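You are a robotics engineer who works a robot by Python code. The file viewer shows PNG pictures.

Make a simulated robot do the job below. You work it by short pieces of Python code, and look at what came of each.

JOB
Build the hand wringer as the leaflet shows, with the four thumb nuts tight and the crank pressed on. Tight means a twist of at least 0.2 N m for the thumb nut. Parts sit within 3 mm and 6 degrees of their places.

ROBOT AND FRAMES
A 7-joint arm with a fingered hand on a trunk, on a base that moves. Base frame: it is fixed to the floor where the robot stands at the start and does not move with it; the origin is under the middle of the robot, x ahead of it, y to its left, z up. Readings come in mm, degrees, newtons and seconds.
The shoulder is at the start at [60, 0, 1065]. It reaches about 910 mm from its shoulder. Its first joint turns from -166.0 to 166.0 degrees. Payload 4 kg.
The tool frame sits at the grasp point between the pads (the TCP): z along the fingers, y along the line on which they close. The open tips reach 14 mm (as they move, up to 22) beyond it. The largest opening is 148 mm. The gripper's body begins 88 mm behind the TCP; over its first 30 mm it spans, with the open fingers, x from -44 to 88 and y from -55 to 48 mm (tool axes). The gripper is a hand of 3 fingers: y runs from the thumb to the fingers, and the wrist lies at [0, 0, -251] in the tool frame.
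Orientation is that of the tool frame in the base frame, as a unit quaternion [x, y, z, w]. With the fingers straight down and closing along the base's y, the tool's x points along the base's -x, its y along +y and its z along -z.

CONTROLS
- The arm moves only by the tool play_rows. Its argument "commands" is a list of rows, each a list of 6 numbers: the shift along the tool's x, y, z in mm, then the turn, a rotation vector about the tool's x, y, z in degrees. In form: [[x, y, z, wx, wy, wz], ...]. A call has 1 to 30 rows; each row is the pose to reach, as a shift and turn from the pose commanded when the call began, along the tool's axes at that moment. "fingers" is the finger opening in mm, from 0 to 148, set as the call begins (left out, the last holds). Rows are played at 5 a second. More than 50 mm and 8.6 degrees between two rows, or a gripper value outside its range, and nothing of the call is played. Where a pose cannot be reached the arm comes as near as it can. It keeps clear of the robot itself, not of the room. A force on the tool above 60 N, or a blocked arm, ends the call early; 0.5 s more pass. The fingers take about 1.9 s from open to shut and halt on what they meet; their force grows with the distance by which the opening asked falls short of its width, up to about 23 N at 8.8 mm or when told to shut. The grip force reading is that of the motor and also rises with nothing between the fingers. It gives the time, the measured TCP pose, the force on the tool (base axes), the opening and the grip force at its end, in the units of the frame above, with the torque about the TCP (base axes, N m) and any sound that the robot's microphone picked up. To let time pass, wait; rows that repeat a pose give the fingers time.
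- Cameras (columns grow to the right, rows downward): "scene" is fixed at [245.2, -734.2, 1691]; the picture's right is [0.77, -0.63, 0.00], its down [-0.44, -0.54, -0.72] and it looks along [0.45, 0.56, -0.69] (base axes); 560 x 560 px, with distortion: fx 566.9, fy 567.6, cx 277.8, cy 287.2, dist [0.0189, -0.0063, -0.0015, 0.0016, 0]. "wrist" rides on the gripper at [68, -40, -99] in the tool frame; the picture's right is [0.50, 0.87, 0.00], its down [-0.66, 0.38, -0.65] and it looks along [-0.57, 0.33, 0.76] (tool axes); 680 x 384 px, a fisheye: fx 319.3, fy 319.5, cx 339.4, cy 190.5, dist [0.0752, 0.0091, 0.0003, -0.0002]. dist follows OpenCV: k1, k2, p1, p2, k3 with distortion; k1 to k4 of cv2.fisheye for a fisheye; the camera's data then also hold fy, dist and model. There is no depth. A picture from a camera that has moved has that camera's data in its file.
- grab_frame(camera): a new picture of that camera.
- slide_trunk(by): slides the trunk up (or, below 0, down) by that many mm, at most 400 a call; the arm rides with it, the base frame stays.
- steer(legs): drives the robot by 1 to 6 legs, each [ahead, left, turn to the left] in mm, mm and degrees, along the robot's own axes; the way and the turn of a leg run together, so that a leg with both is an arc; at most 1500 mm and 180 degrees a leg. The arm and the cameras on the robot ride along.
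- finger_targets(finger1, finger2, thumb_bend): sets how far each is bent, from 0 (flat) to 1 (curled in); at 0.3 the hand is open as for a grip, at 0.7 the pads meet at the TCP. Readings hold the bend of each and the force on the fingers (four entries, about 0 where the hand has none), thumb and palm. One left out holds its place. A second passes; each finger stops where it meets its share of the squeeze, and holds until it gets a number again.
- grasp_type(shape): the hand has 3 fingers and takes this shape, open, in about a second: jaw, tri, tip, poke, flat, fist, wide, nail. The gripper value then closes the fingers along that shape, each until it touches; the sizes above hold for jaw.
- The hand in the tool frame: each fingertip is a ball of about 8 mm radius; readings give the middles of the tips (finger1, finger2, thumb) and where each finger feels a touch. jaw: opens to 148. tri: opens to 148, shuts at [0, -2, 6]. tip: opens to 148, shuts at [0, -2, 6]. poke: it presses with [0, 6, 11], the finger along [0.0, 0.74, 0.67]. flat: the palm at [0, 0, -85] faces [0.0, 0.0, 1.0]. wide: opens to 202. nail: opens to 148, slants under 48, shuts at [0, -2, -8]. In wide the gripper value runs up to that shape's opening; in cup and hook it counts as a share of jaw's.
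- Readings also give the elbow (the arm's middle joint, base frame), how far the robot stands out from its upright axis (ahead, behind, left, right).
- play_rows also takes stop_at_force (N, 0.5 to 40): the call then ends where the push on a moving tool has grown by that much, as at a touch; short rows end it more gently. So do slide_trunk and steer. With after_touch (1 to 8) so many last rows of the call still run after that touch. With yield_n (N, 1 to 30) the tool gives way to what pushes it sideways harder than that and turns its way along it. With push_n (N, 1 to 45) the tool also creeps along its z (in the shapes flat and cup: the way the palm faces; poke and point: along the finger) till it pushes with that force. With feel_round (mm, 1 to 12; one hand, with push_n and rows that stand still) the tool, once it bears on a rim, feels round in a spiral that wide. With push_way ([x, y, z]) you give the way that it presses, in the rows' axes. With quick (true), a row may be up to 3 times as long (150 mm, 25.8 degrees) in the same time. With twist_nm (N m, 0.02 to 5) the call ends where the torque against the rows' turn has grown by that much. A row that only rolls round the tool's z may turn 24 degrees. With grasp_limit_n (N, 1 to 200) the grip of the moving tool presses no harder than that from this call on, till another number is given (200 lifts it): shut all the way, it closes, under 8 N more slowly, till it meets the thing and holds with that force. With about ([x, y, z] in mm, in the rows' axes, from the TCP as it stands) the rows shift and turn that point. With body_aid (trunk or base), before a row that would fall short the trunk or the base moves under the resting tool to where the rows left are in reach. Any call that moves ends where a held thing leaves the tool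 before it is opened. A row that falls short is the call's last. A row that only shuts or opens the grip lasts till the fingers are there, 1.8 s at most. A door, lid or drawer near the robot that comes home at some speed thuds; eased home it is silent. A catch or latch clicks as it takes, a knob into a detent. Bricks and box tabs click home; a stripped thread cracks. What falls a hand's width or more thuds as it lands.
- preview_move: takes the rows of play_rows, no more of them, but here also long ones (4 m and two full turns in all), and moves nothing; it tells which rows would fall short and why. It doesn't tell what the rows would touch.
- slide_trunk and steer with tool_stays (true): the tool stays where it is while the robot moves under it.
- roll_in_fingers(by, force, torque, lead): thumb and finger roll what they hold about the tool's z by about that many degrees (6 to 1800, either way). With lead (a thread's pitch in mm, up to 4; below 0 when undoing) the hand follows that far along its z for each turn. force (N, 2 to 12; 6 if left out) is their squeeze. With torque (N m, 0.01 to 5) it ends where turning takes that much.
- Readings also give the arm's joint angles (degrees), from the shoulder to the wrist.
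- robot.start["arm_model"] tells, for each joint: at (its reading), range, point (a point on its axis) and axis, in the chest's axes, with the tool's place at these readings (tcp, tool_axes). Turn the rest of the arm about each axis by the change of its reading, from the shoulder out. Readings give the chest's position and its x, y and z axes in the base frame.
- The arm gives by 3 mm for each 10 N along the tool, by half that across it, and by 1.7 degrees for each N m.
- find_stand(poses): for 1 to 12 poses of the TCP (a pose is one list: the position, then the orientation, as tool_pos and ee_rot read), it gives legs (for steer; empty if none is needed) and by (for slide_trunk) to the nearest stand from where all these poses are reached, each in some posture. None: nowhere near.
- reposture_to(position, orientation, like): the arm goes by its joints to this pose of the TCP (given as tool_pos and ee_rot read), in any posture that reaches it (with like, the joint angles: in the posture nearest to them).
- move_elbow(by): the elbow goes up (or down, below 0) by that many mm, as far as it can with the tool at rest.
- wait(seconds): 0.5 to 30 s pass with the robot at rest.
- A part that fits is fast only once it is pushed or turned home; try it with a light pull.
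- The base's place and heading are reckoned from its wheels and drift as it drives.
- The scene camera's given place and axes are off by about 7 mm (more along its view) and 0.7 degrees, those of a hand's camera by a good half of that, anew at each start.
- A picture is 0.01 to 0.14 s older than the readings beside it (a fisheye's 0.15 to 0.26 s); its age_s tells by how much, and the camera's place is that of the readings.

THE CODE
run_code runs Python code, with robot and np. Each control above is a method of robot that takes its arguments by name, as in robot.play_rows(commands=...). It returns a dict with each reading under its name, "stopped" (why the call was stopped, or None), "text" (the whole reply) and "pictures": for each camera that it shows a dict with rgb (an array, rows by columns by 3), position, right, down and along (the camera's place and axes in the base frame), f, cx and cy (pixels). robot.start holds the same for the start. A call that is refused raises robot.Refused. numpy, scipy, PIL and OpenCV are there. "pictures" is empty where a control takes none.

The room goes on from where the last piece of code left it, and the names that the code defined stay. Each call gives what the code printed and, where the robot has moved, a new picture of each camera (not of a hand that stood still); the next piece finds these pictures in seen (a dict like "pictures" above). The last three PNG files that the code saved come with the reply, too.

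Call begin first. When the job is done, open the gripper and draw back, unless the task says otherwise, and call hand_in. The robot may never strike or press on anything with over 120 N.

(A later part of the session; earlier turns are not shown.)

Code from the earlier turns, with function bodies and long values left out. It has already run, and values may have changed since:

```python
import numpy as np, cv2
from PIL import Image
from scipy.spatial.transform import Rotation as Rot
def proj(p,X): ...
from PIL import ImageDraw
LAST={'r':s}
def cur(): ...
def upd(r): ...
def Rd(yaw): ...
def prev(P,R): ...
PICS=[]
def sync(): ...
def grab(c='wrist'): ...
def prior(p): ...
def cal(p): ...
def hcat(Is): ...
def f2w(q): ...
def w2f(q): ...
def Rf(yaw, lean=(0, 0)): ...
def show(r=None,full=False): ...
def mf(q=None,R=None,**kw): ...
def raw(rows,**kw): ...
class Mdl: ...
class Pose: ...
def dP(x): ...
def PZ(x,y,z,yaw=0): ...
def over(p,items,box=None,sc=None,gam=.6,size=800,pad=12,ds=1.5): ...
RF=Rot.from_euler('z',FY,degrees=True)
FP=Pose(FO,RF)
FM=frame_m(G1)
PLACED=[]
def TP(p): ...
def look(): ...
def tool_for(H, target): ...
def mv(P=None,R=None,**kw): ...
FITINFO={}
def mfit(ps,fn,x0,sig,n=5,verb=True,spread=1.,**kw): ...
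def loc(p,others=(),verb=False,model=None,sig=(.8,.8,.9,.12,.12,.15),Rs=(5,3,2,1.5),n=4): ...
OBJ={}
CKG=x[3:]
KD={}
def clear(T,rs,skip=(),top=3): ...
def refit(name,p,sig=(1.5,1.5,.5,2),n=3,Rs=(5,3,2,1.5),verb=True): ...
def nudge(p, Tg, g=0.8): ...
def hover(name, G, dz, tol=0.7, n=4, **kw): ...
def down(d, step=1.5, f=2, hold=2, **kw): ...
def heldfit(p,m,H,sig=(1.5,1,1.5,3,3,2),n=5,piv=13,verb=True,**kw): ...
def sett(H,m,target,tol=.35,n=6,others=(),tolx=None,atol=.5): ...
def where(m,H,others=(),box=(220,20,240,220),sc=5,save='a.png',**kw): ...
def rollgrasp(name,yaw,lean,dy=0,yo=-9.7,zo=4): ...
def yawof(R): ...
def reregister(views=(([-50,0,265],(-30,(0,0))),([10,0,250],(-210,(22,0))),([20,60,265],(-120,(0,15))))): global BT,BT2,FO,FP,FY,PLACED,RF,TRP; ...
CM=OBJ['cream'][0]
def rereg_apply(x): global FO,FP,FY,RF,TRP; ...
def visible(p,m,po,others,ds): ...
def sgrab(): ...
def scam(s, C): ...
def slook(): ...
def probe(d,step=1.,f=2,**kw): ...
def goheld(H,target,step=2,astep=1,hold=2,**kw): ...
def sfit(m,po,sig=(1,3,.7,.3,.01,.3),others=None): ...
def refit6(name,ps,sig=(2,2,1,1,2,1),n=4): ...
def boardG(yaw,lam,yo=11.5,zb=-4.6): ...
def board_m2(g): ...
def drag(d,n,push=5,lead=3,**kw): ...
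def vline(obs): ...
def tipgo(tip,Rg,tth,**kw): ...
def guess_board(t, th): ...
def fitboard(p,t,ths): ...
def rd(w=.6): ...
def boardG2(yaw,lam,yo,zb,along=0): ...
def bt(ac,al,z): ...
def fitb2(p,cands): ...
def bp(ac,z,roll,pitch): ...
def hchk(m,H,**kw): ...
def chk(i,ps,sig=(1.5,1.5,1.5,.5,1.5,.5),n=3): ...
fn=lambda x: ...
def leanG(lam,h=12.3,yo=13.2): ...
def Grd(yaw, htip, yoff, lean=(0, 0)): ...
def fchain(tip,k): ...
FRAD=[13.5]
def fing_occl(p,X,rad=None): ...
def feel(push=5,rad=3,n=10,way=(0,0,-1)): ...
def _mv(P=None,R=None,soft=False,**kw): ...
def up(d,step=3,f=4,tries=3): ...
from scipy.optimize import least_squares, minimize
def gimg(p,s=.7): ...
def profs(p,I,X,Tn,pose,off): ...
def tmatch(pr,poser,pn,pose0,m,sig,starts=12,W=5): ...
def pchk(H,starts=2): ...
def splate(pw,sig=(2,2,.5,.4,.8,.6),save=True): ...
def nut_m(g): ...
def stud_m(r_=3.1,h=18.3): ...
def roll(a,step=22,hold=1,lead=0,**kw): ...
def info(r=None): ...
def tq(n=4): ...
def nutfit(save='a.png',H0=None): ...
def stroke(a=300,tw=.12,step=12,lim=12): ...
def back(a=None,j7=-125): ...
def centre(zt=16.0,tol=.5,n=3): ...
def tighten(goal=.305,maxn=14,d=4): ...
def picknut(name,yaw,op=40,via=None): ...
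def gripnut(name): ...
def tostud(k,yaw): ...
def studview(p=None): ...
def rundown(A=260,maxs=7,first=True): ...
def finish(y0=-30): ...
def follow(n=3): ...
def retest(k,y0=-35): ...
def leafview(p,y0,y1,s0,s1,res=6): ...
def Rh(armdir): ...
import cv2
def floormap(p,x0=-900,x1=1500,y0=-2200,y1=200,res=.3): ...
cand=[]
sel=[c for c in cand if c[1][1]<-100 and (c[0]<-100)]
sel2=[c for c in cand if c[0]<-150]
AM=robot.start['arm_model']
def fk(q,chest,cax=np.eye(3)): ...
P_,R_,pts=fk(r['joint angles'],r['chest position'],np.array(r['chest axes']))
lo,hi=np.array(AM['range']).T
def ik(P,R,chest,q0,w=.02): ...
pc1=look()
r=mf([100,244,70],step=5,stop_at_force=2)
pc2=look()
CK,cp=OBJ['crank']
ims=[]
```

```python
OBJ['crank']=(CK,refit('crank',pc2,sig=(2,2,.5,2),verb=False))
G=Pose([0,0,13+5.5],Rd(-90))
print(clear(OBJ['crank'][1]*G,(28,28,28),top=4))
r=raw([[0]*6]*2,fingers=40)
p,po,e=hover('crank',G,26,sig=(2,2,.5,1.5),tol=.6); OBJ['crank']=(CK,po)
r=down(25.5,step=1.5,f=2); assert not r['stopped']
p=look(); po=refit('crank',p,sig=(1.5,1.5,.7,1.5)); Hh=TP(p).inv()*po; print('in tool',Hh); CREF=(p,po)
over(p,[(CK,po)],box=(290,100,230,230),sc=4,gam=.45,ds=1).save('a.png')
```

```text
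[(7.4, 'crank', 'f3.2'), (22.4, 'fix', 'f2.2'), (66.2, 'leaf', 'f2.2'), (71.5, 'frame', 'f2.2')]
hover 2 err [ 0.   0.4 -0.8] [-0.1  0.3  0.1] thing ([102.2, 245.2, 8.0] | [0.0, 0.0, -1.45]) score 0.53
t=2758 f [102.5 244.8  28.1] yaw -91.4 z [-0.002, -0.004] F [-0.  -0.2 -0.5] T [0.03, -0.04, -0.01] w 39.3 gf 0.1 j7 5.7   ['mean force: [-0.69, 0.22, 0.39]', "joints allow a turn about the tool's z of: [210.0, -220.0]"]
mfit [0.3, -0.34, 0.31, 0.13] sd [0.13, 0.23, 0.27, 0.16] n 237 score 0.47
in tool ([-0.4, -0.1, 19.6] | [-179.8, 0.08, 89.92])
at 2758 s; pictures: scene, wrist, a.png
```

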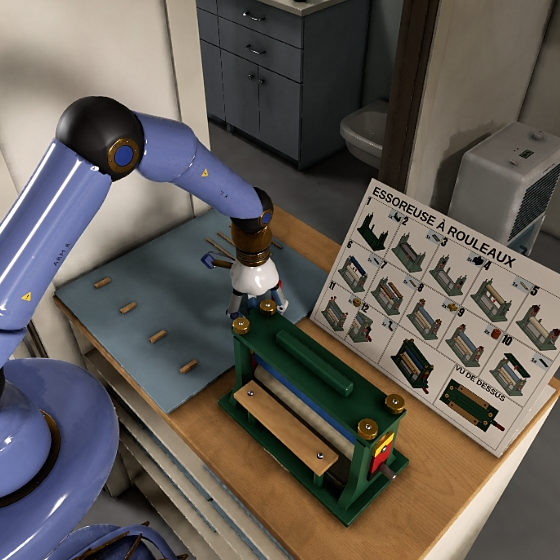

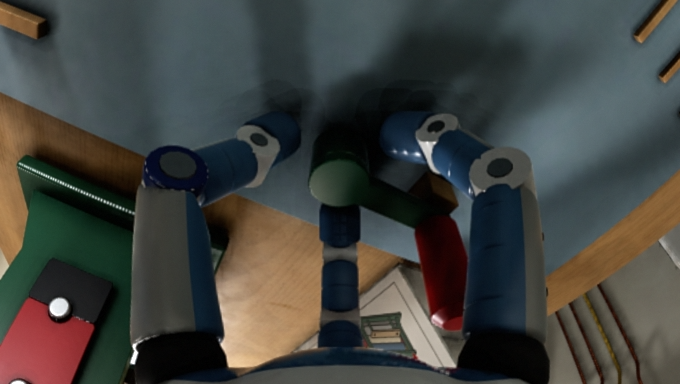

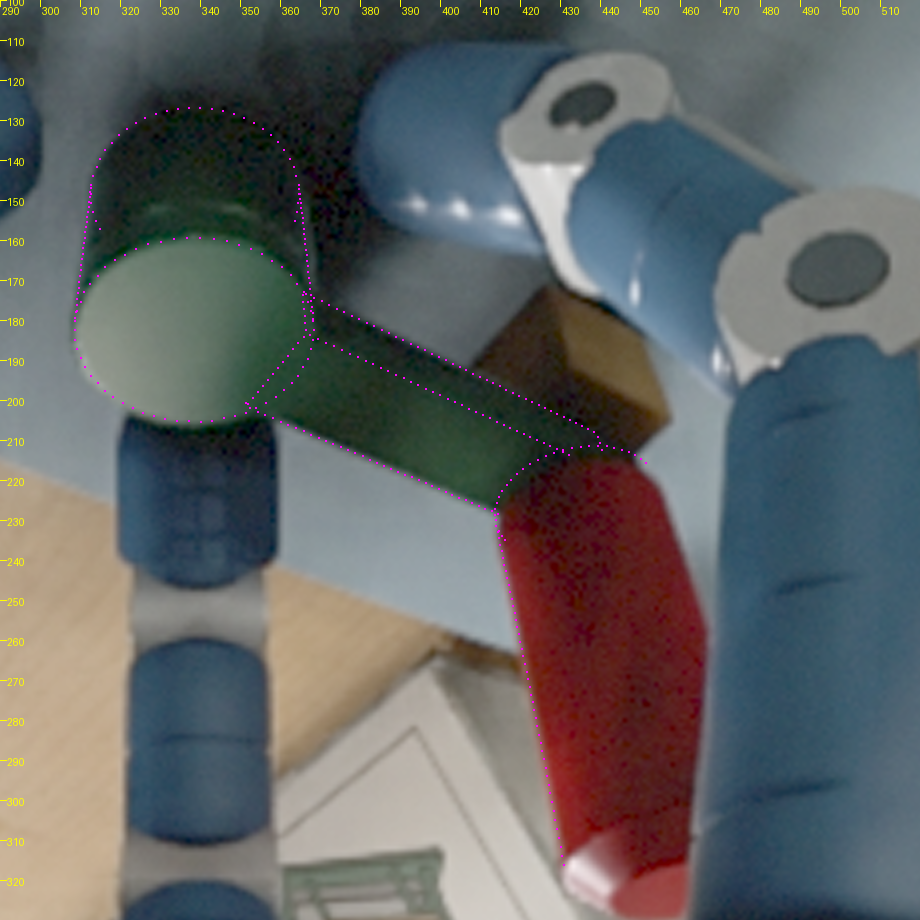

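```python
r=down(1.2,step=.6,f=None)
r=raw([[0]*6]*6,fingers=0,grasp_limit_n=20); r=rd(.5)
def cchk(H,sig=(.7,.7,.7,2,2,2),save='a.png',n=5):
    p=look(); H=heldfit(p,CK,H,sig=sig,piv=13,n=n,verb=False,Rs=(4,3,2,1.5)); print('held',H,'%.2f'%FITINFO['score'],np.round(H.inv()(np.array(LAST['r']['fingertips'])),1).tolist(),LAST['r']['finger forces'])
    if save: over(p,[(CK,TP(p)*H)],box=(290,100,230,230),sc=4,gam=.45,ds=1).save(save)
    return p,H
p,H=cchk(Pose([0,0,18.4],Hh.R),save=None)
r=down(-12,step=1.5,f=None); r=rd(1); tq(3)
p,H=cchk(H)
```

```text
t=2759 f [103.  244.1  26.6] yaw -91.4 z [-0.002, -0.004] F [-0.7 -0.4 -0.2] T [0.0, 0.0, -0.01] w 39.3 gf 0.0 j7 5.7   ['mean force: [-0.04, 0.18, -0.22]', "joints allow a turn about the tool's z of: [210.0, -220.0]"]
tip [ 86.4 245.2  20.3] [0.8, -16.5, 6.2] ['mean force: [-0.11, 0.23, 0.29]'] [11.0, 14.4, 0.0, 0.0, 13.9, 0.0] [[10.2, 7.0, 5.0], [-12.1, 8.1, 6.5], [-1.2, -10.7, 5.7]]
held ([-0.0, 0.8, 17.5] | [-178.29, -1.08, 89.98]) 0.54 [[8.4, 15.8, 12.6], [10.0, -17.0, 12.9], [-17.5, 1.2, 10.9]] [11.0, 14.4, 0.0, 0.0, 13.9, 0.0]
t=2764 f [102.7 243.4  38.3] yaw -91.4 z [-0.002, -0.004] F [-0.3 -0.1 -1.1] T [0.0, 0.05, 0.01] w 19.7 gf 20.1 j7 5.5   ['mean force: [0.12, 0.5, -0.58]', 'touch: [[9.1, 7.3, 4.9], [-13.5, 6.9, 5.5], [-1.2, -11.3, 6.3]]', "joints allow a turn about the tool's z of: [210.0, -220.0]"]
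tip [ 86.1 244.5  32.1] [0.8, -16.5, 6.2] ['mean force: [0.04, 0.04, -0.43]'] [14.6, 20.9, 0.0, 0.0, 19.2, 0.0] [[10.1, 8.8, 5.5], [-13.3, 6.9, 6.2], [-0.7, -10.8, 5.4]]
torque [0.003, 0.027, -0.01] F [0.0, 0.1, -1.0] [14.7, 20.9, 0.0, 0.0, 19.3, 0.1]
held ([-0.6, 1.5, 17.8] | [-176.43, 0.3, 91.71]) 0.59 [[6.8, 15.1, 11.8], [9.1, -15.1, 12.9], [-18.0, 1.6, 11.7]] [14.7, 20.9, 0.0, 0.0, 19.3, 0.1]
at 2766 s; pictures: scene, wrist, a.png
```

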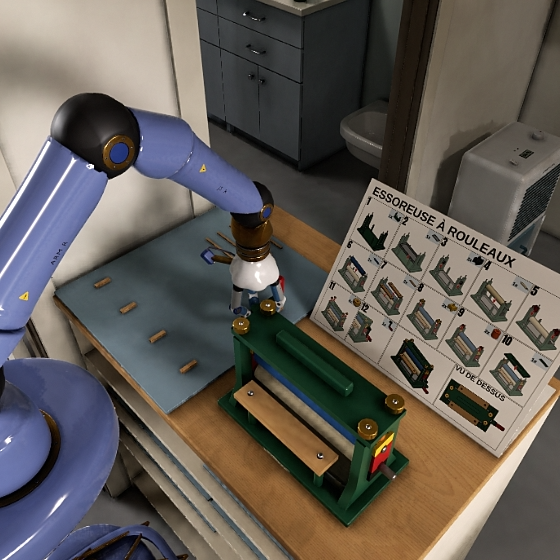

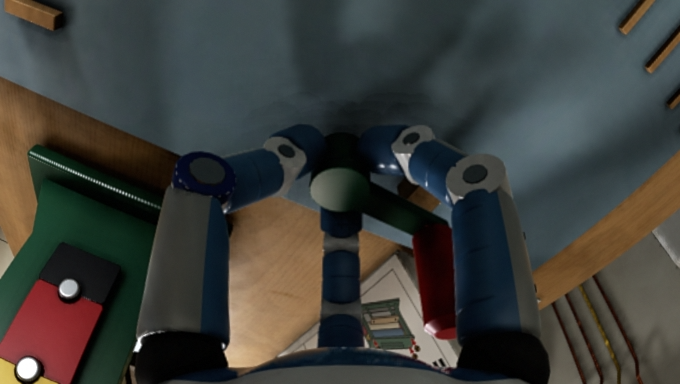

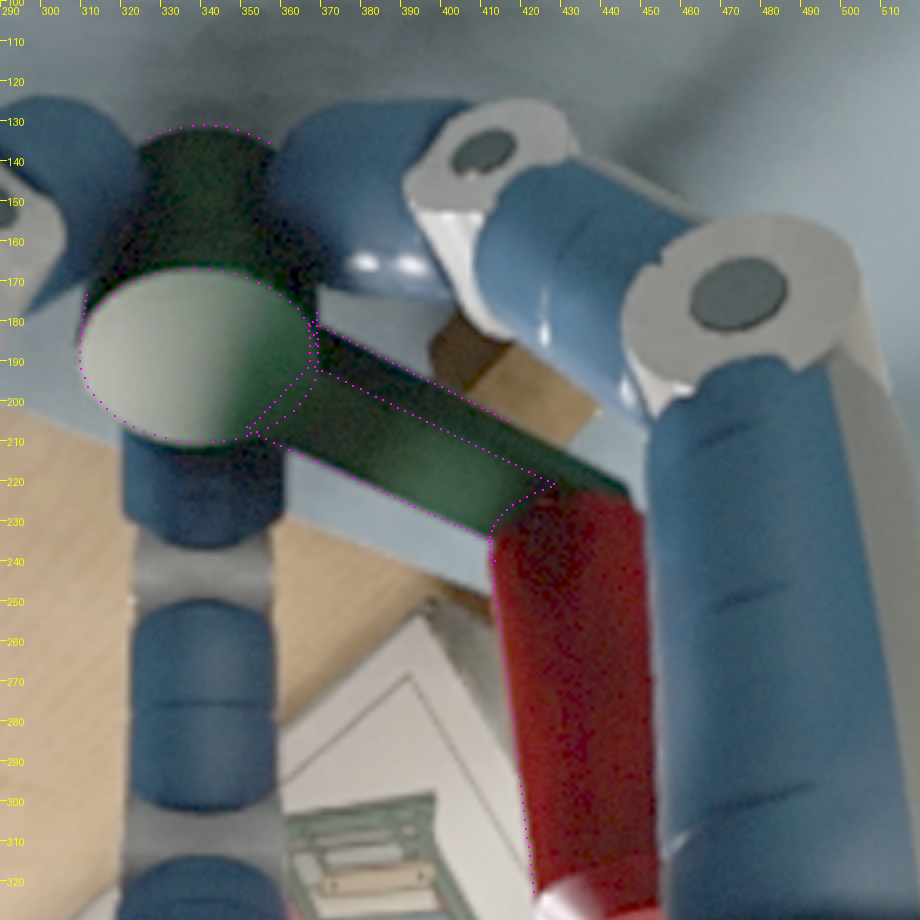

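```python
del OBJ['crank']; KD.clear()
r=mf([102,250,120],step=6)
r=mf([80,260,310],step=15)
r=mf([-20,50,320],Rf(-175),step=20)
r=mf([-90,-220,320],Rf(-165),step=20)
p,H=cchk(H,save=None)
hcat([floormap(p,x0=-700,x1=1100,y0=-1900,y1=100,res=.4)]).save('a.png'); print(LAST['r']['joint angles'],LAST['r']['stands out'])
```

```text
t=2770 f [100.4 251.8 120.7] yaw -91.4 z [-0.002, -0.004] F [ 0.2 -0.  -0.5] T [-0.02, 0.0, -0.01] w 19.5 gf 19.6 j7 5.9   ['touch: [[8.2, 7.3, 4.9], [-12.9, 8.2, 6.0], [-1.0, -10.7, 5.9]]', "joints allow a turn about the tool's z of: [210.0, -220.0]"]
t=2773 f [ 79.9 259.5 308.5] yaw -91.4 z [-0.002, -0.004] F [-0.2  0.2 -0.4] T [-0.01, 0.05, 0.0] w 19.2 gf 19.4 j7 6.4   ['touch: [[9.6, 7.9, 4.2], [-12.9, 8.3, 6.4], [-0.9, -10.3, 6.0]]', "joints allow a turn about the tool's z of: [170.0, -190.0]"]
t=2776 f [-18.8  48.8 321. ] yaw -175.1 z [0.006, 0.0] F [ 0.1  0.3 -0.5] T [0.02, 0.01, 0.01] w 19.1 gf 20.1 j7 57.2   ['touch: [[10.3, 7.7, 4.9], [-12.9, 9.2, 6.5], [-1.3, -11.1, 6.2]]', "joints allow a turn about the tool's z of: [120.0, -230.0]"]
t=2780 f [ -89.6 -218.7  319.6] yaw -164.9 z [-0.002, 0.002] F [-0.3 -0.3 -1. ] T [0.05, 0.02, 0.04] w 19.2 gf 19.7 j7 11.8   ['touch: [[10.2, 7.6, 5.0], [-12.4, 8.9, 6.5], [-1.1, -10.1, 5.5]]', "joints allow a turn about the tool's z of: [170.0, -200.0]"]
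held ([-0.4, 2.1, 17.9] | [-179.67, -1.94, 89.22]) 0.53 [[5.9, 16.2, 12.8], [7.5, -16.2, 12.6], [-16.5, 0.6, 11.5]] [17.4, 22.0, 0.0, 0.0, 15.7, 0.0]
[40.0, 34.0, -22.6, 60.2, 12.3, 87.9, 11.8] [466.0, 309.0, 308.0, 478.0]
at 2780 s; pictures: scene, wrist, a.png
```

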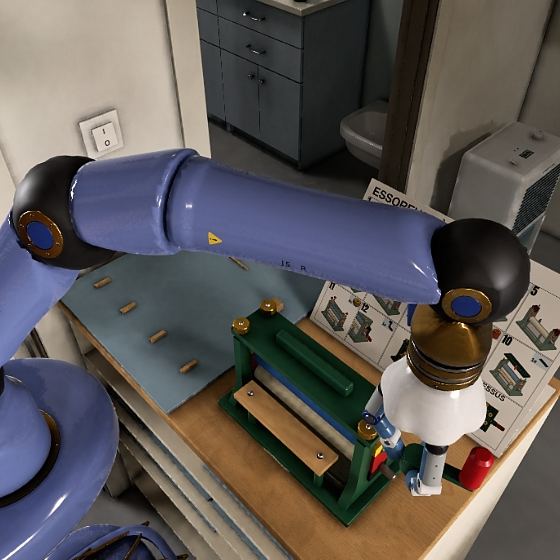

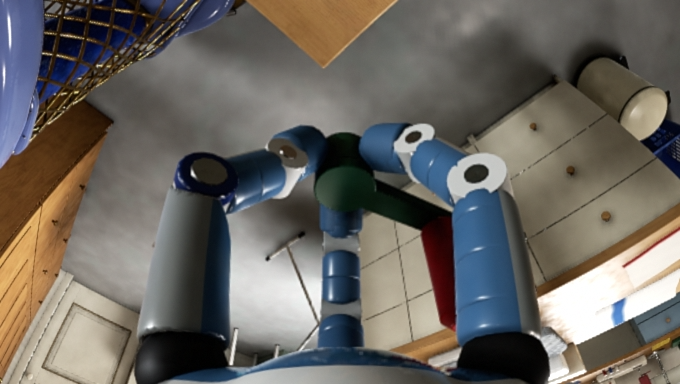

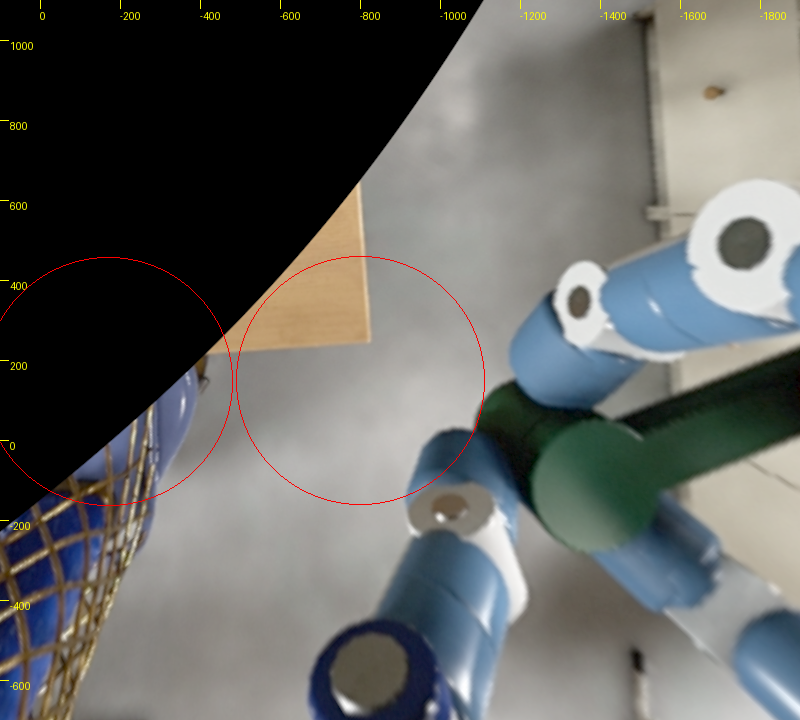

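```python
r=mf([-70,-150,290],Rf(-170),step=15)
r=upd(robot.steer(legs=[[0,-320,0]],tool_stays=True)); sync(); info(r); print(r['robot x, y, heading'],r['joint angles'])
if not r['stopped']:
    r=upd(robot.steer(legs=[[10,-320,0]],tool_stays=True)); sync(); info(r); print(r['robot x, y, heading'],r['joint angles'],w2f(r['elbow']))
p,H=cchk(H,save=None)
```

```text
t=2781 f [ -70.6 -151.1  289.1] yaw -169.8 z [-0.002, -0.0] F [ 0.5 -0.3 -0.8] T [0.02, 0.03, -0.01] w 19.3 gf 19.6 j7 22.9   ['touch: [[10.3, 7.8, 5.6], [-12.9, 8.9, 6.4], [-1.0, -9.7, 6.1]]', "joints allow a turn about the tool's z of: [180.0, -210.0]"]
t=2789 [ -71.9 -149.8  289.1] yaw -170 j7 70 F [0.2, 0.4, -0.3] T [0.01, 0.0, 0.04] w 19.2 [19.5, 23.3, 0.0, 0.0, 12.0, 0.0] []
[147.9, -485.1, 0.3] [-1.1, -1.0, -7.0, 112.2, -0.2, 69.0, 70.3]
t=2797 [ -73.  -152.4  290.7] yaw -170 j7 120 F [0.4, 0.9, -0.4] T [0.02, 0.05, 0.02] w 18.5 [20.2, 23.8, 0.0, 0.0, 11.9, 0.0] []
[164.6, -812.3, -0.0] [-27.8, 14.7, 15.4, 93.3, -4.0, 72.7, 120.0] [-319.4 -355.6  601. ]
held ([-0.7, 2.1, 17.5] | [178.7, -3.14, 88.51]) 0.58 [[7.9, 15.2, 12.6], [7.3, -17.0, 11.4], [-16.7, 0.8, 10.8]] [20.2, 23.8, 0.0, 0.0, 11.9, 0.0]
at 2797 s; pictures: scene, wrist
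```

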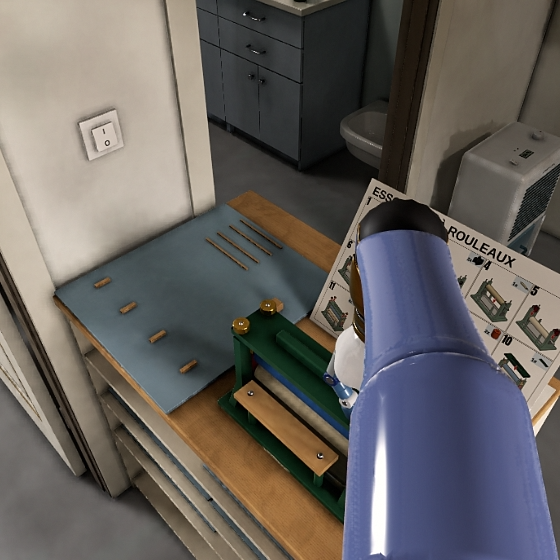

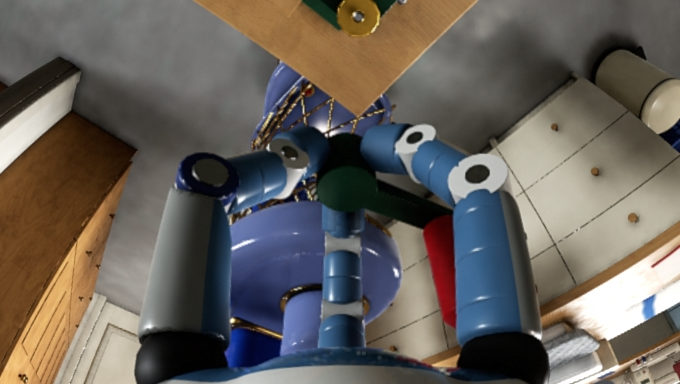

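```python
ps=[]
for q,(yw,ln) in (([-90,-130,270],(-30,(0,0))),([-30,-210,250],(30,(0,10))),([20,-215,200],(60,(0,20)))):
    mf(q,Rf(yw,ln),step=15,hold=3,quiet=True); p=look(); p['heldocc']=[(CK,TP(p)*H)]; ps.append(p)
x=mfit(ps,lambda x:(FM,FP*PZ(x[0],x[1],x[3],x[2])),np.zeros(4),[6,6,1,.7],n=8,Rs=(12,7,4,2),ds=3,others=PLACED)
N=FP*PZ(x[0],x[1],0,x[2]); D_=N*FP.inv()
hcat([over(p_,[(FM,N)]+[(m,D_*po) for m,po in PLACED],box=(180,0,340,300),sc=1.8,gam=.5) for p_ in ps]).save('a.png')
p,H=cchk(H,save=None)
```

```text
mfit [-1.68, -5.62, 0.05, 0.65] sd [0.05, 0.07, 0.02, 0.12] n 1262 score 0.53
held ([-0.7, 1.6, 17.1] | [177.71, -2.44, 87.54]) 0.61 [[8.8, 14.8, 12.4], [7.7, -17.3, 10.7], [-16.0, 0.8, 10.7]] [20.5, 23.4, 0.0, 0.1, 11.8, 0.1]
at 2807 s; pictures: scene, wrist, a.png
```

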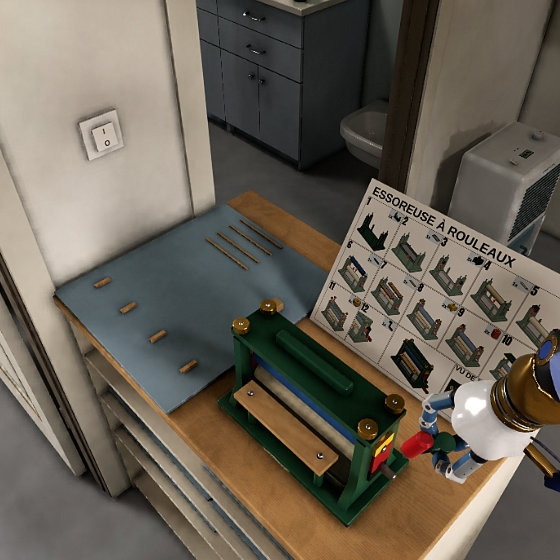

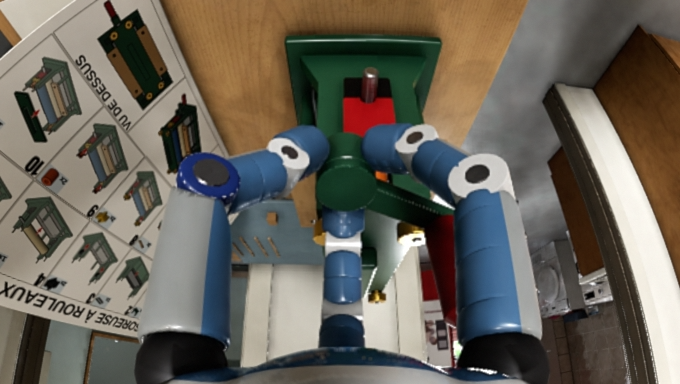

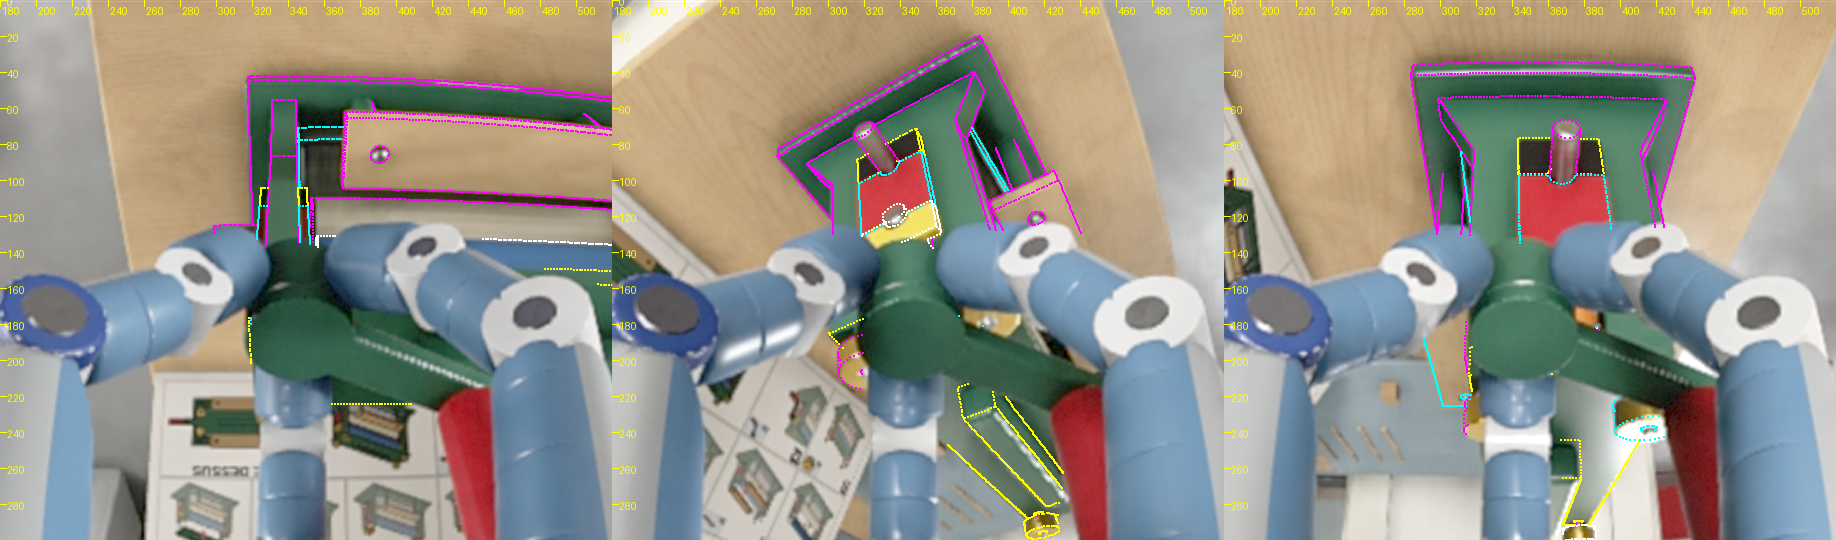

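```python
rereg_apply(x)
r=mf([10,-240,250],Rf(30),step=12)
r=mf([0,-240,250],Rf(-180),step=12); print(r['joint angles'])
RH=Rh((0,1))
print(prev(f2w([0,-240,170]),RH)['text'])
Rm=Rot.concatenate([Rf(-180),RH]).mean()
r=mf([0,-240,210],Rm,step=10,astep=4); print(r['joint angles'],w2f(r['elbow']))
r=mf([0,-240,170],RH,step=10,astep=4); print(r['joint angles'],w2f(r['elbow']))
p,H=cchk(H)
```

```text
t=2809 f [   9.1 -238.8  250.7] yaw 30.5 z [-0.001, -0.004] F [ 0.   0.1 -0.3] T [-0.04, -0.01, 0.01] w 18.5 gf 20.3 j7 -86.3   ['touch: [[10.2, 8.4, 5.2], [-11.8, 9.8, 6.2], [-0.1, -9.3, 5.5]]', "joints allow a turn about the tool's z of: [280.0, -120.0]"]
t=2816 f [   0.2 -240.5  249.6] yaw -180.0 z [-0.002, 0.004] F [-0.2  0.6 -0.1] T [0.02, -0.03, 0.02] w 18.6 gf 19.7 j7 111.5   ['touch: [[10.0, 8.3, 4.3], [-12.3, 10.2, 6.2], [-0.5, -10.4, 6.3]]', "joints allow a turn about the tool's z of: [70.0, -330.0]"]
[-24.2, 18.6, 1.5, 94.3, -0.3, 67.2, 111.5]
every row is in reach
fingertips at the last pose, as now bent (base frame): [[642.0, -608.0, 1021.0], [610.0, -609.0, 1020.0], [627.0, -608.0, 1046.0]]
every row is in reach
fingertips at the last pose, as now bent (base frame): [[642.0, -608.0, 1021.0], [610.0, -609.0, 1020.0], [627.0, -608.0, 1046.0]]
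t=2819 f [   0.4 -238.7  211.3] yaw -179.9 z [0.002, 0.707] F [0.6 0.7 0.3] T [0.04, 0.0, -0.02] w 18.5 gf 20.2 j7 57.8   ['touch: [[10.5, 9.1, 5.3], [-12.5, 10.2, 5.7], [-0.9, -8.9, 6.1]]', "joints allow a turn about the tool's z of: [120.0, -320.0]"]
[4.6, 22.7, 8.8, 110.7, 50.4, 59.7, 57.8] [-258.4 -423.2  582.7]
t=2822 f [  -0.6 -243.2  168.8] yaw 87.7 z [0.005, 1.0] F [ 0.3  0.3 -2.5] T [0.02, -0.03, 0.0] w 18.5 gf 19.8 j7 22.5   ['touch: [[9.3, 8.7, 5.8], [-12.2, 9.5, 5.0], [-1.2, -8.9, 5.9]]', "joints allow a turn about the tool's z of: [150.0, -270.0]"]
[22.8, 54.2, 18.7, 108.6, 70.3, 81.3, 22.5] [-156.8 -529.   455. ]
held ([-0.5, 2.0, 17.6] | [179.23, -2.89, 87.03]) 0.57 [[8.4, 14.9, 12.5], [7.1, -17.3, 11.6], [-16.7, 1.0, 10.7]] [20.5, 23.4, 0.1, 0.1, 11.7, 0.1]
at 2822 s; pictures: scene, wrist, a.png
```

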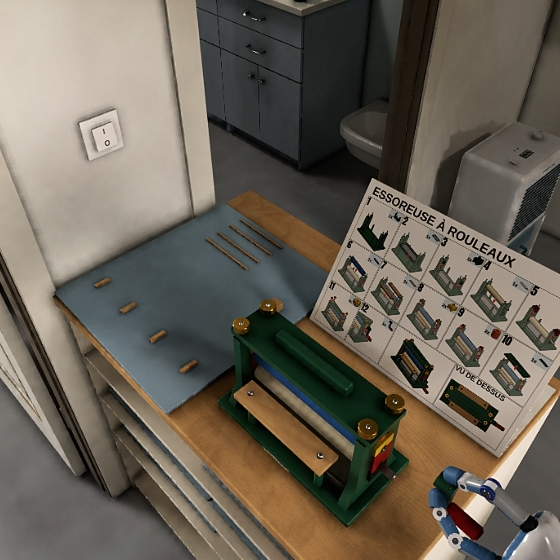

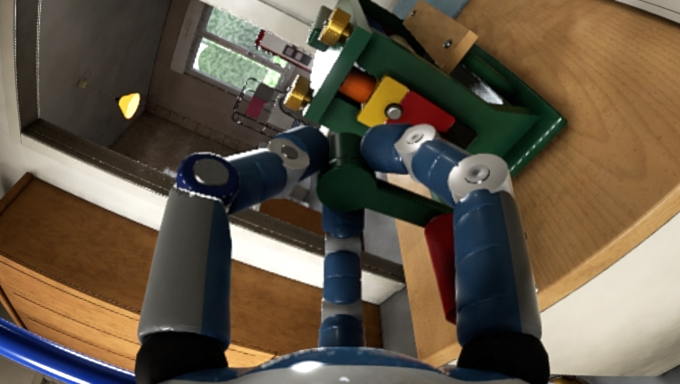

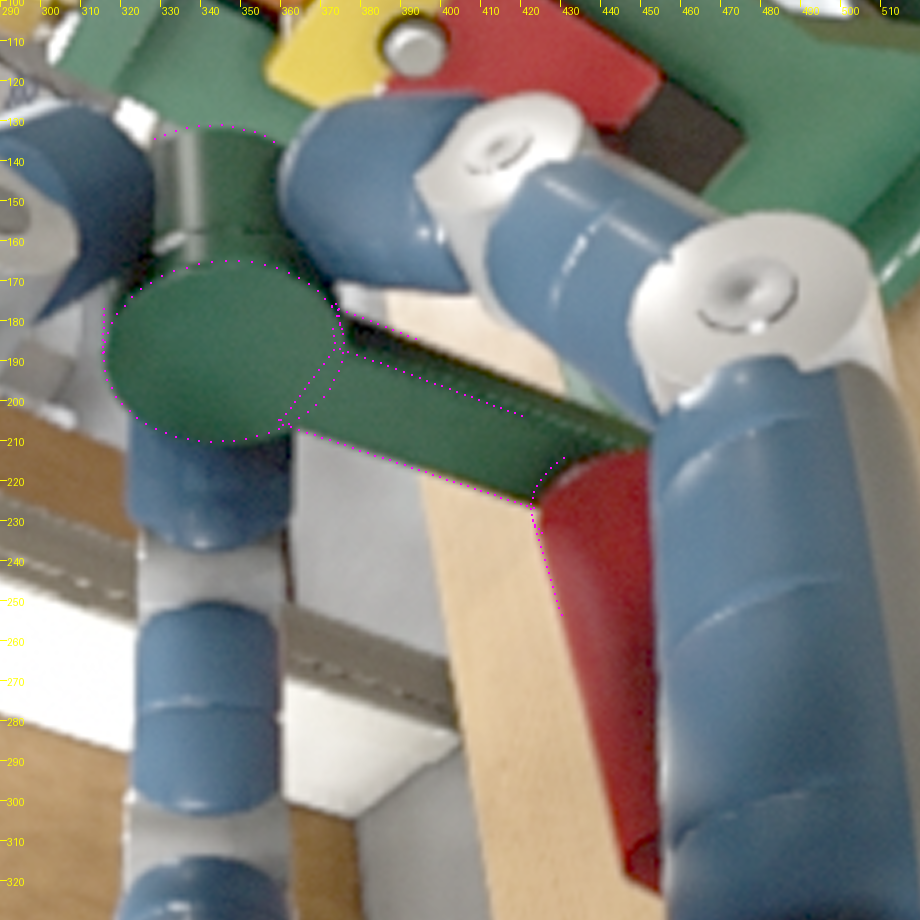

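```python
_mvv=mv
def mv(P=None,R=None,**kw):
    if abs(cur()[1].apply([0,0,1])[2])<.5 or (R is not None and abs(R.apply([0,0,1])[2])<.5): return _mv(P,R,**kw)
    return _mvv(P,R,**kw)
RC=Rot.from_matrix(np.array([[0,0,-1.],[1,0,0],[0,-1,0]]).T)
def CP(y,x=-.5,z=80.5,roll=0): return Pose([x,y,z],Rot.from_euler('y',roll,degrees=True)*RC)
FRAD[0]=10.5
p,H=cchk(H,save=None)
q,Rq=tool_for(H,CP(-200)); print(q,RF.inv().apply(Rq.apply([0,0,1])))
print(clear(Pose(f2w(q),Rq),(19,19,19)))
r=goheld(H,CP(-205,z=110),step=5,stop_at_force=4); show()
r=goheld(H,CP(-200),step=3,stop_at_force=4); show()
p,H=cchk(H,save=None)
p=loc(p,[(CK,TP(p)*H)]); print(np.round(p['corr'],1),FITINFO['score'],FITINFO['n'])
def crel(po): 
    q_=FP.inv()*po; a=q_.R.apply([0,0,-1]); b=q_.R.apply([1,0,0]); print('crank face',np.round(q_.P,1),'axis dev X %.1f Z %.1f deg'%(np.degrees(a[0]),np.degrees(a[2])),'arm %.1f'%np.degrees(np.arctan2(b[0],-b[2])))
crel(TP(p)*H)
iC=[i for i,(m,po) in enumerate(PLACED) if m is CM]; print(iC,[FP.inv()*PLACED[i][1] for i in iC])
over(p,[(CK,TP(p)*H),(FM,FP)]+PLACED,box=(260,30,240,300),sc=3.5,gam=.45,ds=1).save('a.png')
s=slook(); over(s,[(CK,TP(p)*H),(FM,FP)]+PLACED,box=(350,430,130,120),sc=7,gam=.5,ds=1).save('b.png')
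```

```text
held ([-0.3, 2.5, 18.1] | [-179.62, -2.16, 86.73]) 0.56 [[8.1, 14.9, 12.6], [6.6, -17.3, 12.4], [-17.1, 1.1, 11.4]] [20.5, 23.4, 0.1, 0.1, 11.7, 0.1]
[   0.  -218.    83.6] [-0.  1. -0.]
[(70.5, 'frame', 'f1.2'), (inf, 'fix', 'f1.0'), (inf, 'leaf', 'f1.0')]
t=2826 f [   1.2 -222.4  113.9] yaw 128.7 z [-0.004, 0.999] F [-0.3  0.3 -1.6] T [0.03, 0.0, 0.01] w 18.5 gf 20.0 j7 21.8   ['mean force: [-0.04, 0.16, -0.85]', 'touch: [[10.7, 9.5, 5.5], [-12.2, 10.1, 6.5], [-0.6, -9.5, 6.1]]', "joints allow a turn about the tool's z of: [150.0, -270.0]"]
t=2829 f [  -0.9 -216.3   83.2] yaw 122.2 z [-0.01, 0.999] F [ 1.  -0.2 -1.3] T [0.03, 0.02, 0.02] w 18.5 gf 20.4 j7 20.0   ['mean force: [-0.02, -0.13, -0.69]', 'touch: [[9.9, 9.7, 4.8], [-12.0, 9.8, 6.0], [-1.0, -9.4, 5.9]]', "joints allow a turn about the tool's z of: [150.0, -260.0]"]
held ([-0.4, 2.9, 18.4] | [-179.52, -1.31, 86.14]) 0.53 [[8.0, 15.0, 12.7], [6.1, -17.2, 12.5], [-17.5, 1.4, 11.1]] [20.6, 23.6, 0.1, 0.0, 11.8, 0.0]
[ 0.5 -0.1 -0.7 -0.  -0.  -0. ] 0.01832536625973248 48
crank face [  57.  -244.   175.7] axis dev X 18.6 Z 43.8 deg arm 67.7
[3] [([-0.5, -0.2, 80.3] | [0.0, 0.0, 0.0])]
at 2829 s; pictures: scene, wrist, a.png, b.png
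```

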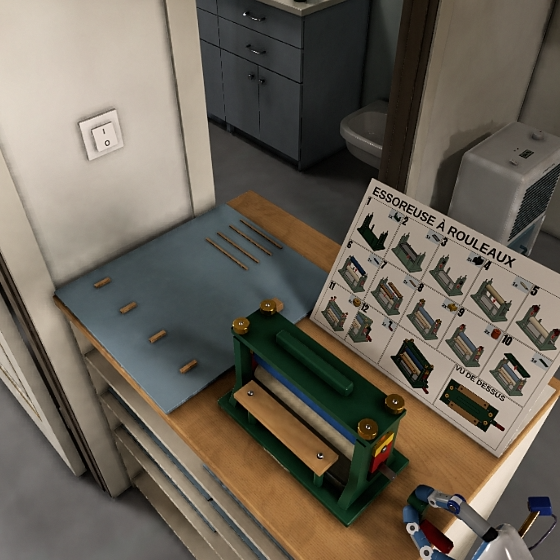

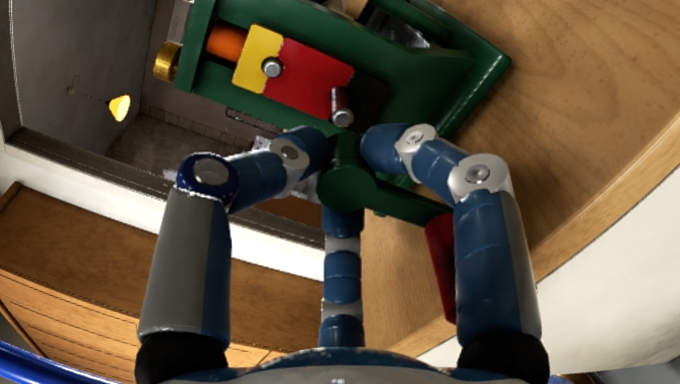

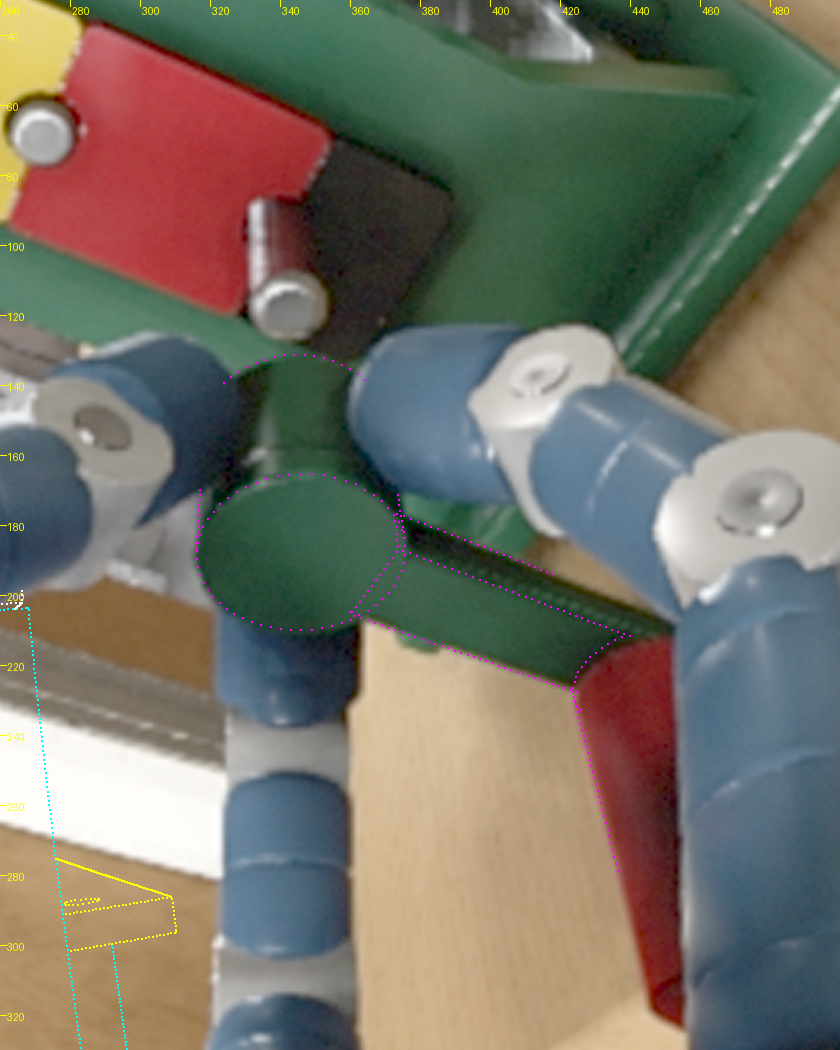

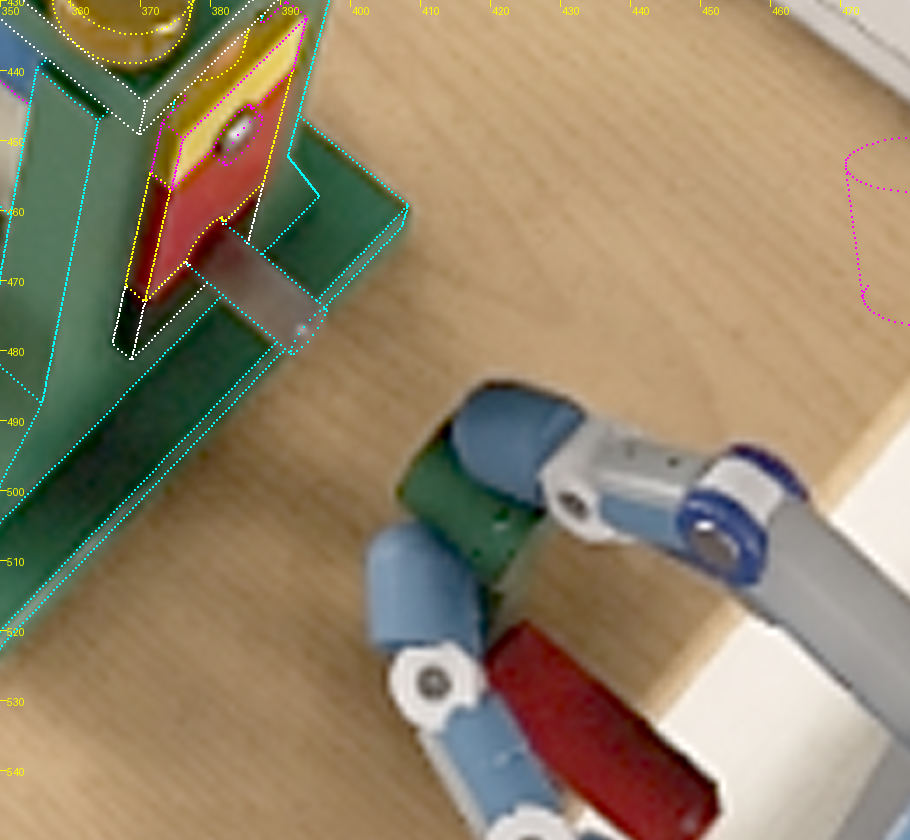

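```python
g=grab(); print(w2f(g['tool_pos']),w2f(g['cP']),w2f(g['position']),(g['R'].inv()*g['cR']).magnitude()*57.3, g['R'].inv().apply(g['position']-g['tool_pos']))
c=cal(g); print(w2f(c['P']),(c['Rt'].inv()*g['R']).magnitude()*57.3)
```

```text
[  -0.9 -216.3   83.2] [  -0.9 -216.3   83.2] [  72.  -312.5  122.2] 0.0 [ 69.7 -39.6 -98.2]
[  47.7 -254.6  164. ] 86.1698127807962
at 2829 s; pictures: none, as the robot has not moved
```

```python
_prior0=prior
def prior(p):
    if abs(p['R'].apply([0,0,1])[2])<.7: return np.array(p['tool_pos']),p['R']
    return _prior0(p)
p,H=cchk(H,save=None)
p=loc(p,[(CK,TP(p)*H)],sig=(1.5,1.5,1.5,.3,.3,.3)); print(np.round(p['corr'],1),FITINFO['score'],FITINFO['n'])
crel(TP(p)*H)
over(p,[(CK,TP(p)*H),(FM,FP)]+PLACED,box=(260,30,240,300),sc=3.5,gam=.45,ds=1).save('a.png')
s=slook(); over(s,[(CK,TP(p)*H),(FM,FP)]+PLACED,box=(350,430,130,120),sc=7,gam=.5,ds=1).save('b.png')
```

```text
held ([-0.5, 3.1, 18.6] | [-179.54, -1.02, 86.0]) 0.53 [[7.9, 15.1, 12.9], [6.0, -17.0, 12.7], [-17.7, 1.5, 11.5]] [20.6, 23.6, 0.1, 0.0, 11.8, 0.0]
[-1.2  0.8 -0.  -0.2 -0.4 -0.6] 0.4928467895328777 295
crank face [  -2.8 -197.1   79.4] axis dev X 0.5 Z -1.2 deg arm 1.0
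at 2829 s; pictures: a.png, b.png
```

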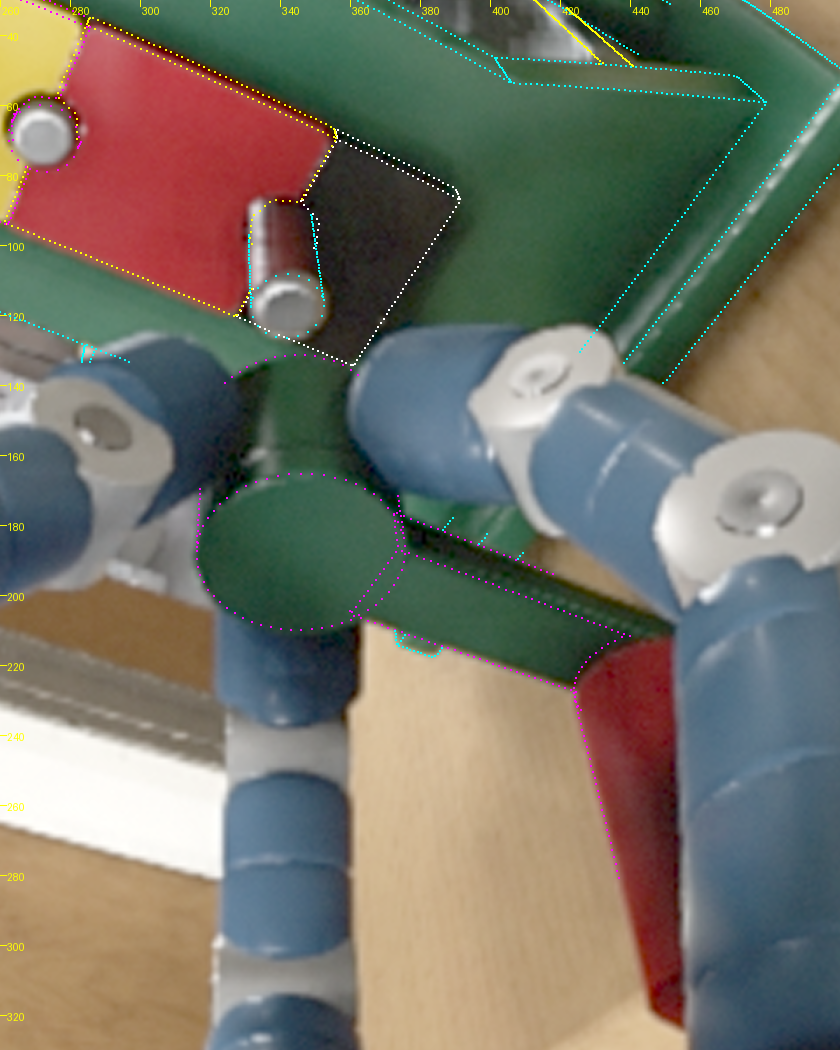

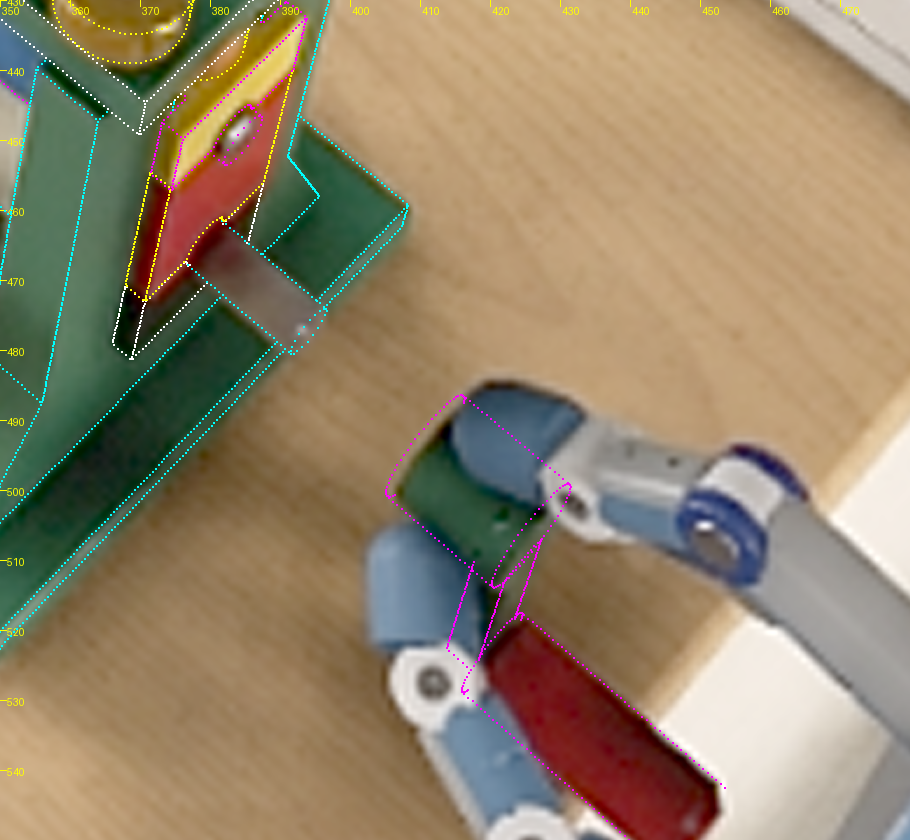

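```python
AXM=Mdl(); AXM.cyl((0,0),1,0,27,5.7,ends=(0,))
def both(H,save=True,verb=True):
    p=look(); p=loc(p,[(CK,TP(p)*H)],sig=(1.5,1.5,1.5,.3,.3,.3)); s=slook()
    A_=PZ(0,0,13); T=TP(p)
    x=mfit([p,s],lambda x:(CK,T*H*A_*dP(x)*A_.inv()),np.zeros(6),(.6,.6,1,1.5,1.5,2),n=5,ds=1.2,gmin=3,Rs=(3,2,1.5),verb=False); H2=H*A_*dP(x)*A_.inv()
    if verb: print('held',H2,'%.2f'%FITINFO['score'],np.round(p['corr'],1).tolist()); crel(T*H2)
    if save: hcat([over(p,[(CK,T*H2),(FM,FP)]+PLACED,box=(280,60,200,270),sc=3.2,gam=.45,ds=1),over(s,[(CK,T*H2),(FM,FP)]+PLACED,box=(355,435,110,115),sc=7.5,gam=.5,ds=1)]).save('a.png')
    return p,s,H2
p,s,H=both(H,save=False)
ax0=FP*PZ(-.5,-166,80.3)
for ps_ in ([p],[s],[p,s]):
    x=mfit(ps_,lambda x:(AXM,ax0*PZ(*x,0)),np.zeros(3),(.7,1.5,.7),n=5,ds=.8,gmin=3,Rs=(3,2,1.5),others=[(CK,TP(p)*H)])
AX=(FP.inv()*ax0*PZ(*x,0)).P; print('axle end',AX)
for i in range(3):
    q,Rq=tool_for(H,CP(AX[1]-8,AX[0],AX[2])); nudge(p,Pose(f2w(q),Rq),.9 if i==0 else .7)
    p,s,H=both(H); e=(FP.inv()*TP(p)*H).P-AX
    if abs(e[0])<.5 and abs(e[2])<.5: break
info()
```

```text
held ([-0.2, 2.4, 17.7] | [-179.51, -2.12, 86.41]) 0.49 [-1.2, 0.6, -0.0, -0.1, -0.4, -0.6]
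crank face [  -2.4 -198.1   80.1] axis dev X 0.5 Z -0.1 deg arm 0.6
mfit [-0.29, -0.61, -0.16] sd [0.43, 0.85, 0.25] n 106 score 0.59
mfit [-0.3, 0.08, -0.09] sd [0.35, 0.32, 0.62] n 106 score 0.57
mfit [-0.43, -0.23, -0.23] sd [0.12, 0.23, 0.08] n 212 score 0.58
axle end [  -0.9 -166.2   80.1]
held ([0.1, 2.3, 17.6] | [-179.43, -2.14, 86.46]) 0.47 [-1.3, 1.6, -0.0, -0.0, -0.5, -0.6]
crank face [  -2.  -177.    80.4] axis dev X 0.1 Z 0.0 deg arm -0.1
held ([0.1, 2.3, 17.6] | [-179.56, -2.49, 86.17]) 0.47 [-0.8, 0.6, 0.0, -0.0, -0.5, -0.6]
crank face [  -1.6 -175.2   80.2] axis dev X -0.1 Z 0.4 deg arm 0.2
held ([0.1, 2.3, 17.6] | [-179.58, -2.38, 86.38]) 0.46 [-2.2, 1.6, 0.7, -0.2, -0.4, -0.7]
crank face [  -0.7 -174.2   80.8] axis dev X -0.1 Z 0.1 deg arm -0.0
t=2837 [   1.7 -193.2   83.2] yaw -183 j7 21 F [0.4, 1.1, -1.7] T [-0.02, -0.02, 0.05] w 18.5 [20.8, 23.5, 0.1, 0.0, 11.4, 0.0] ['mean force: [0.32, 0.03, -0.61]']
at 2837 s; pictures: scene, wrist, a.png
```

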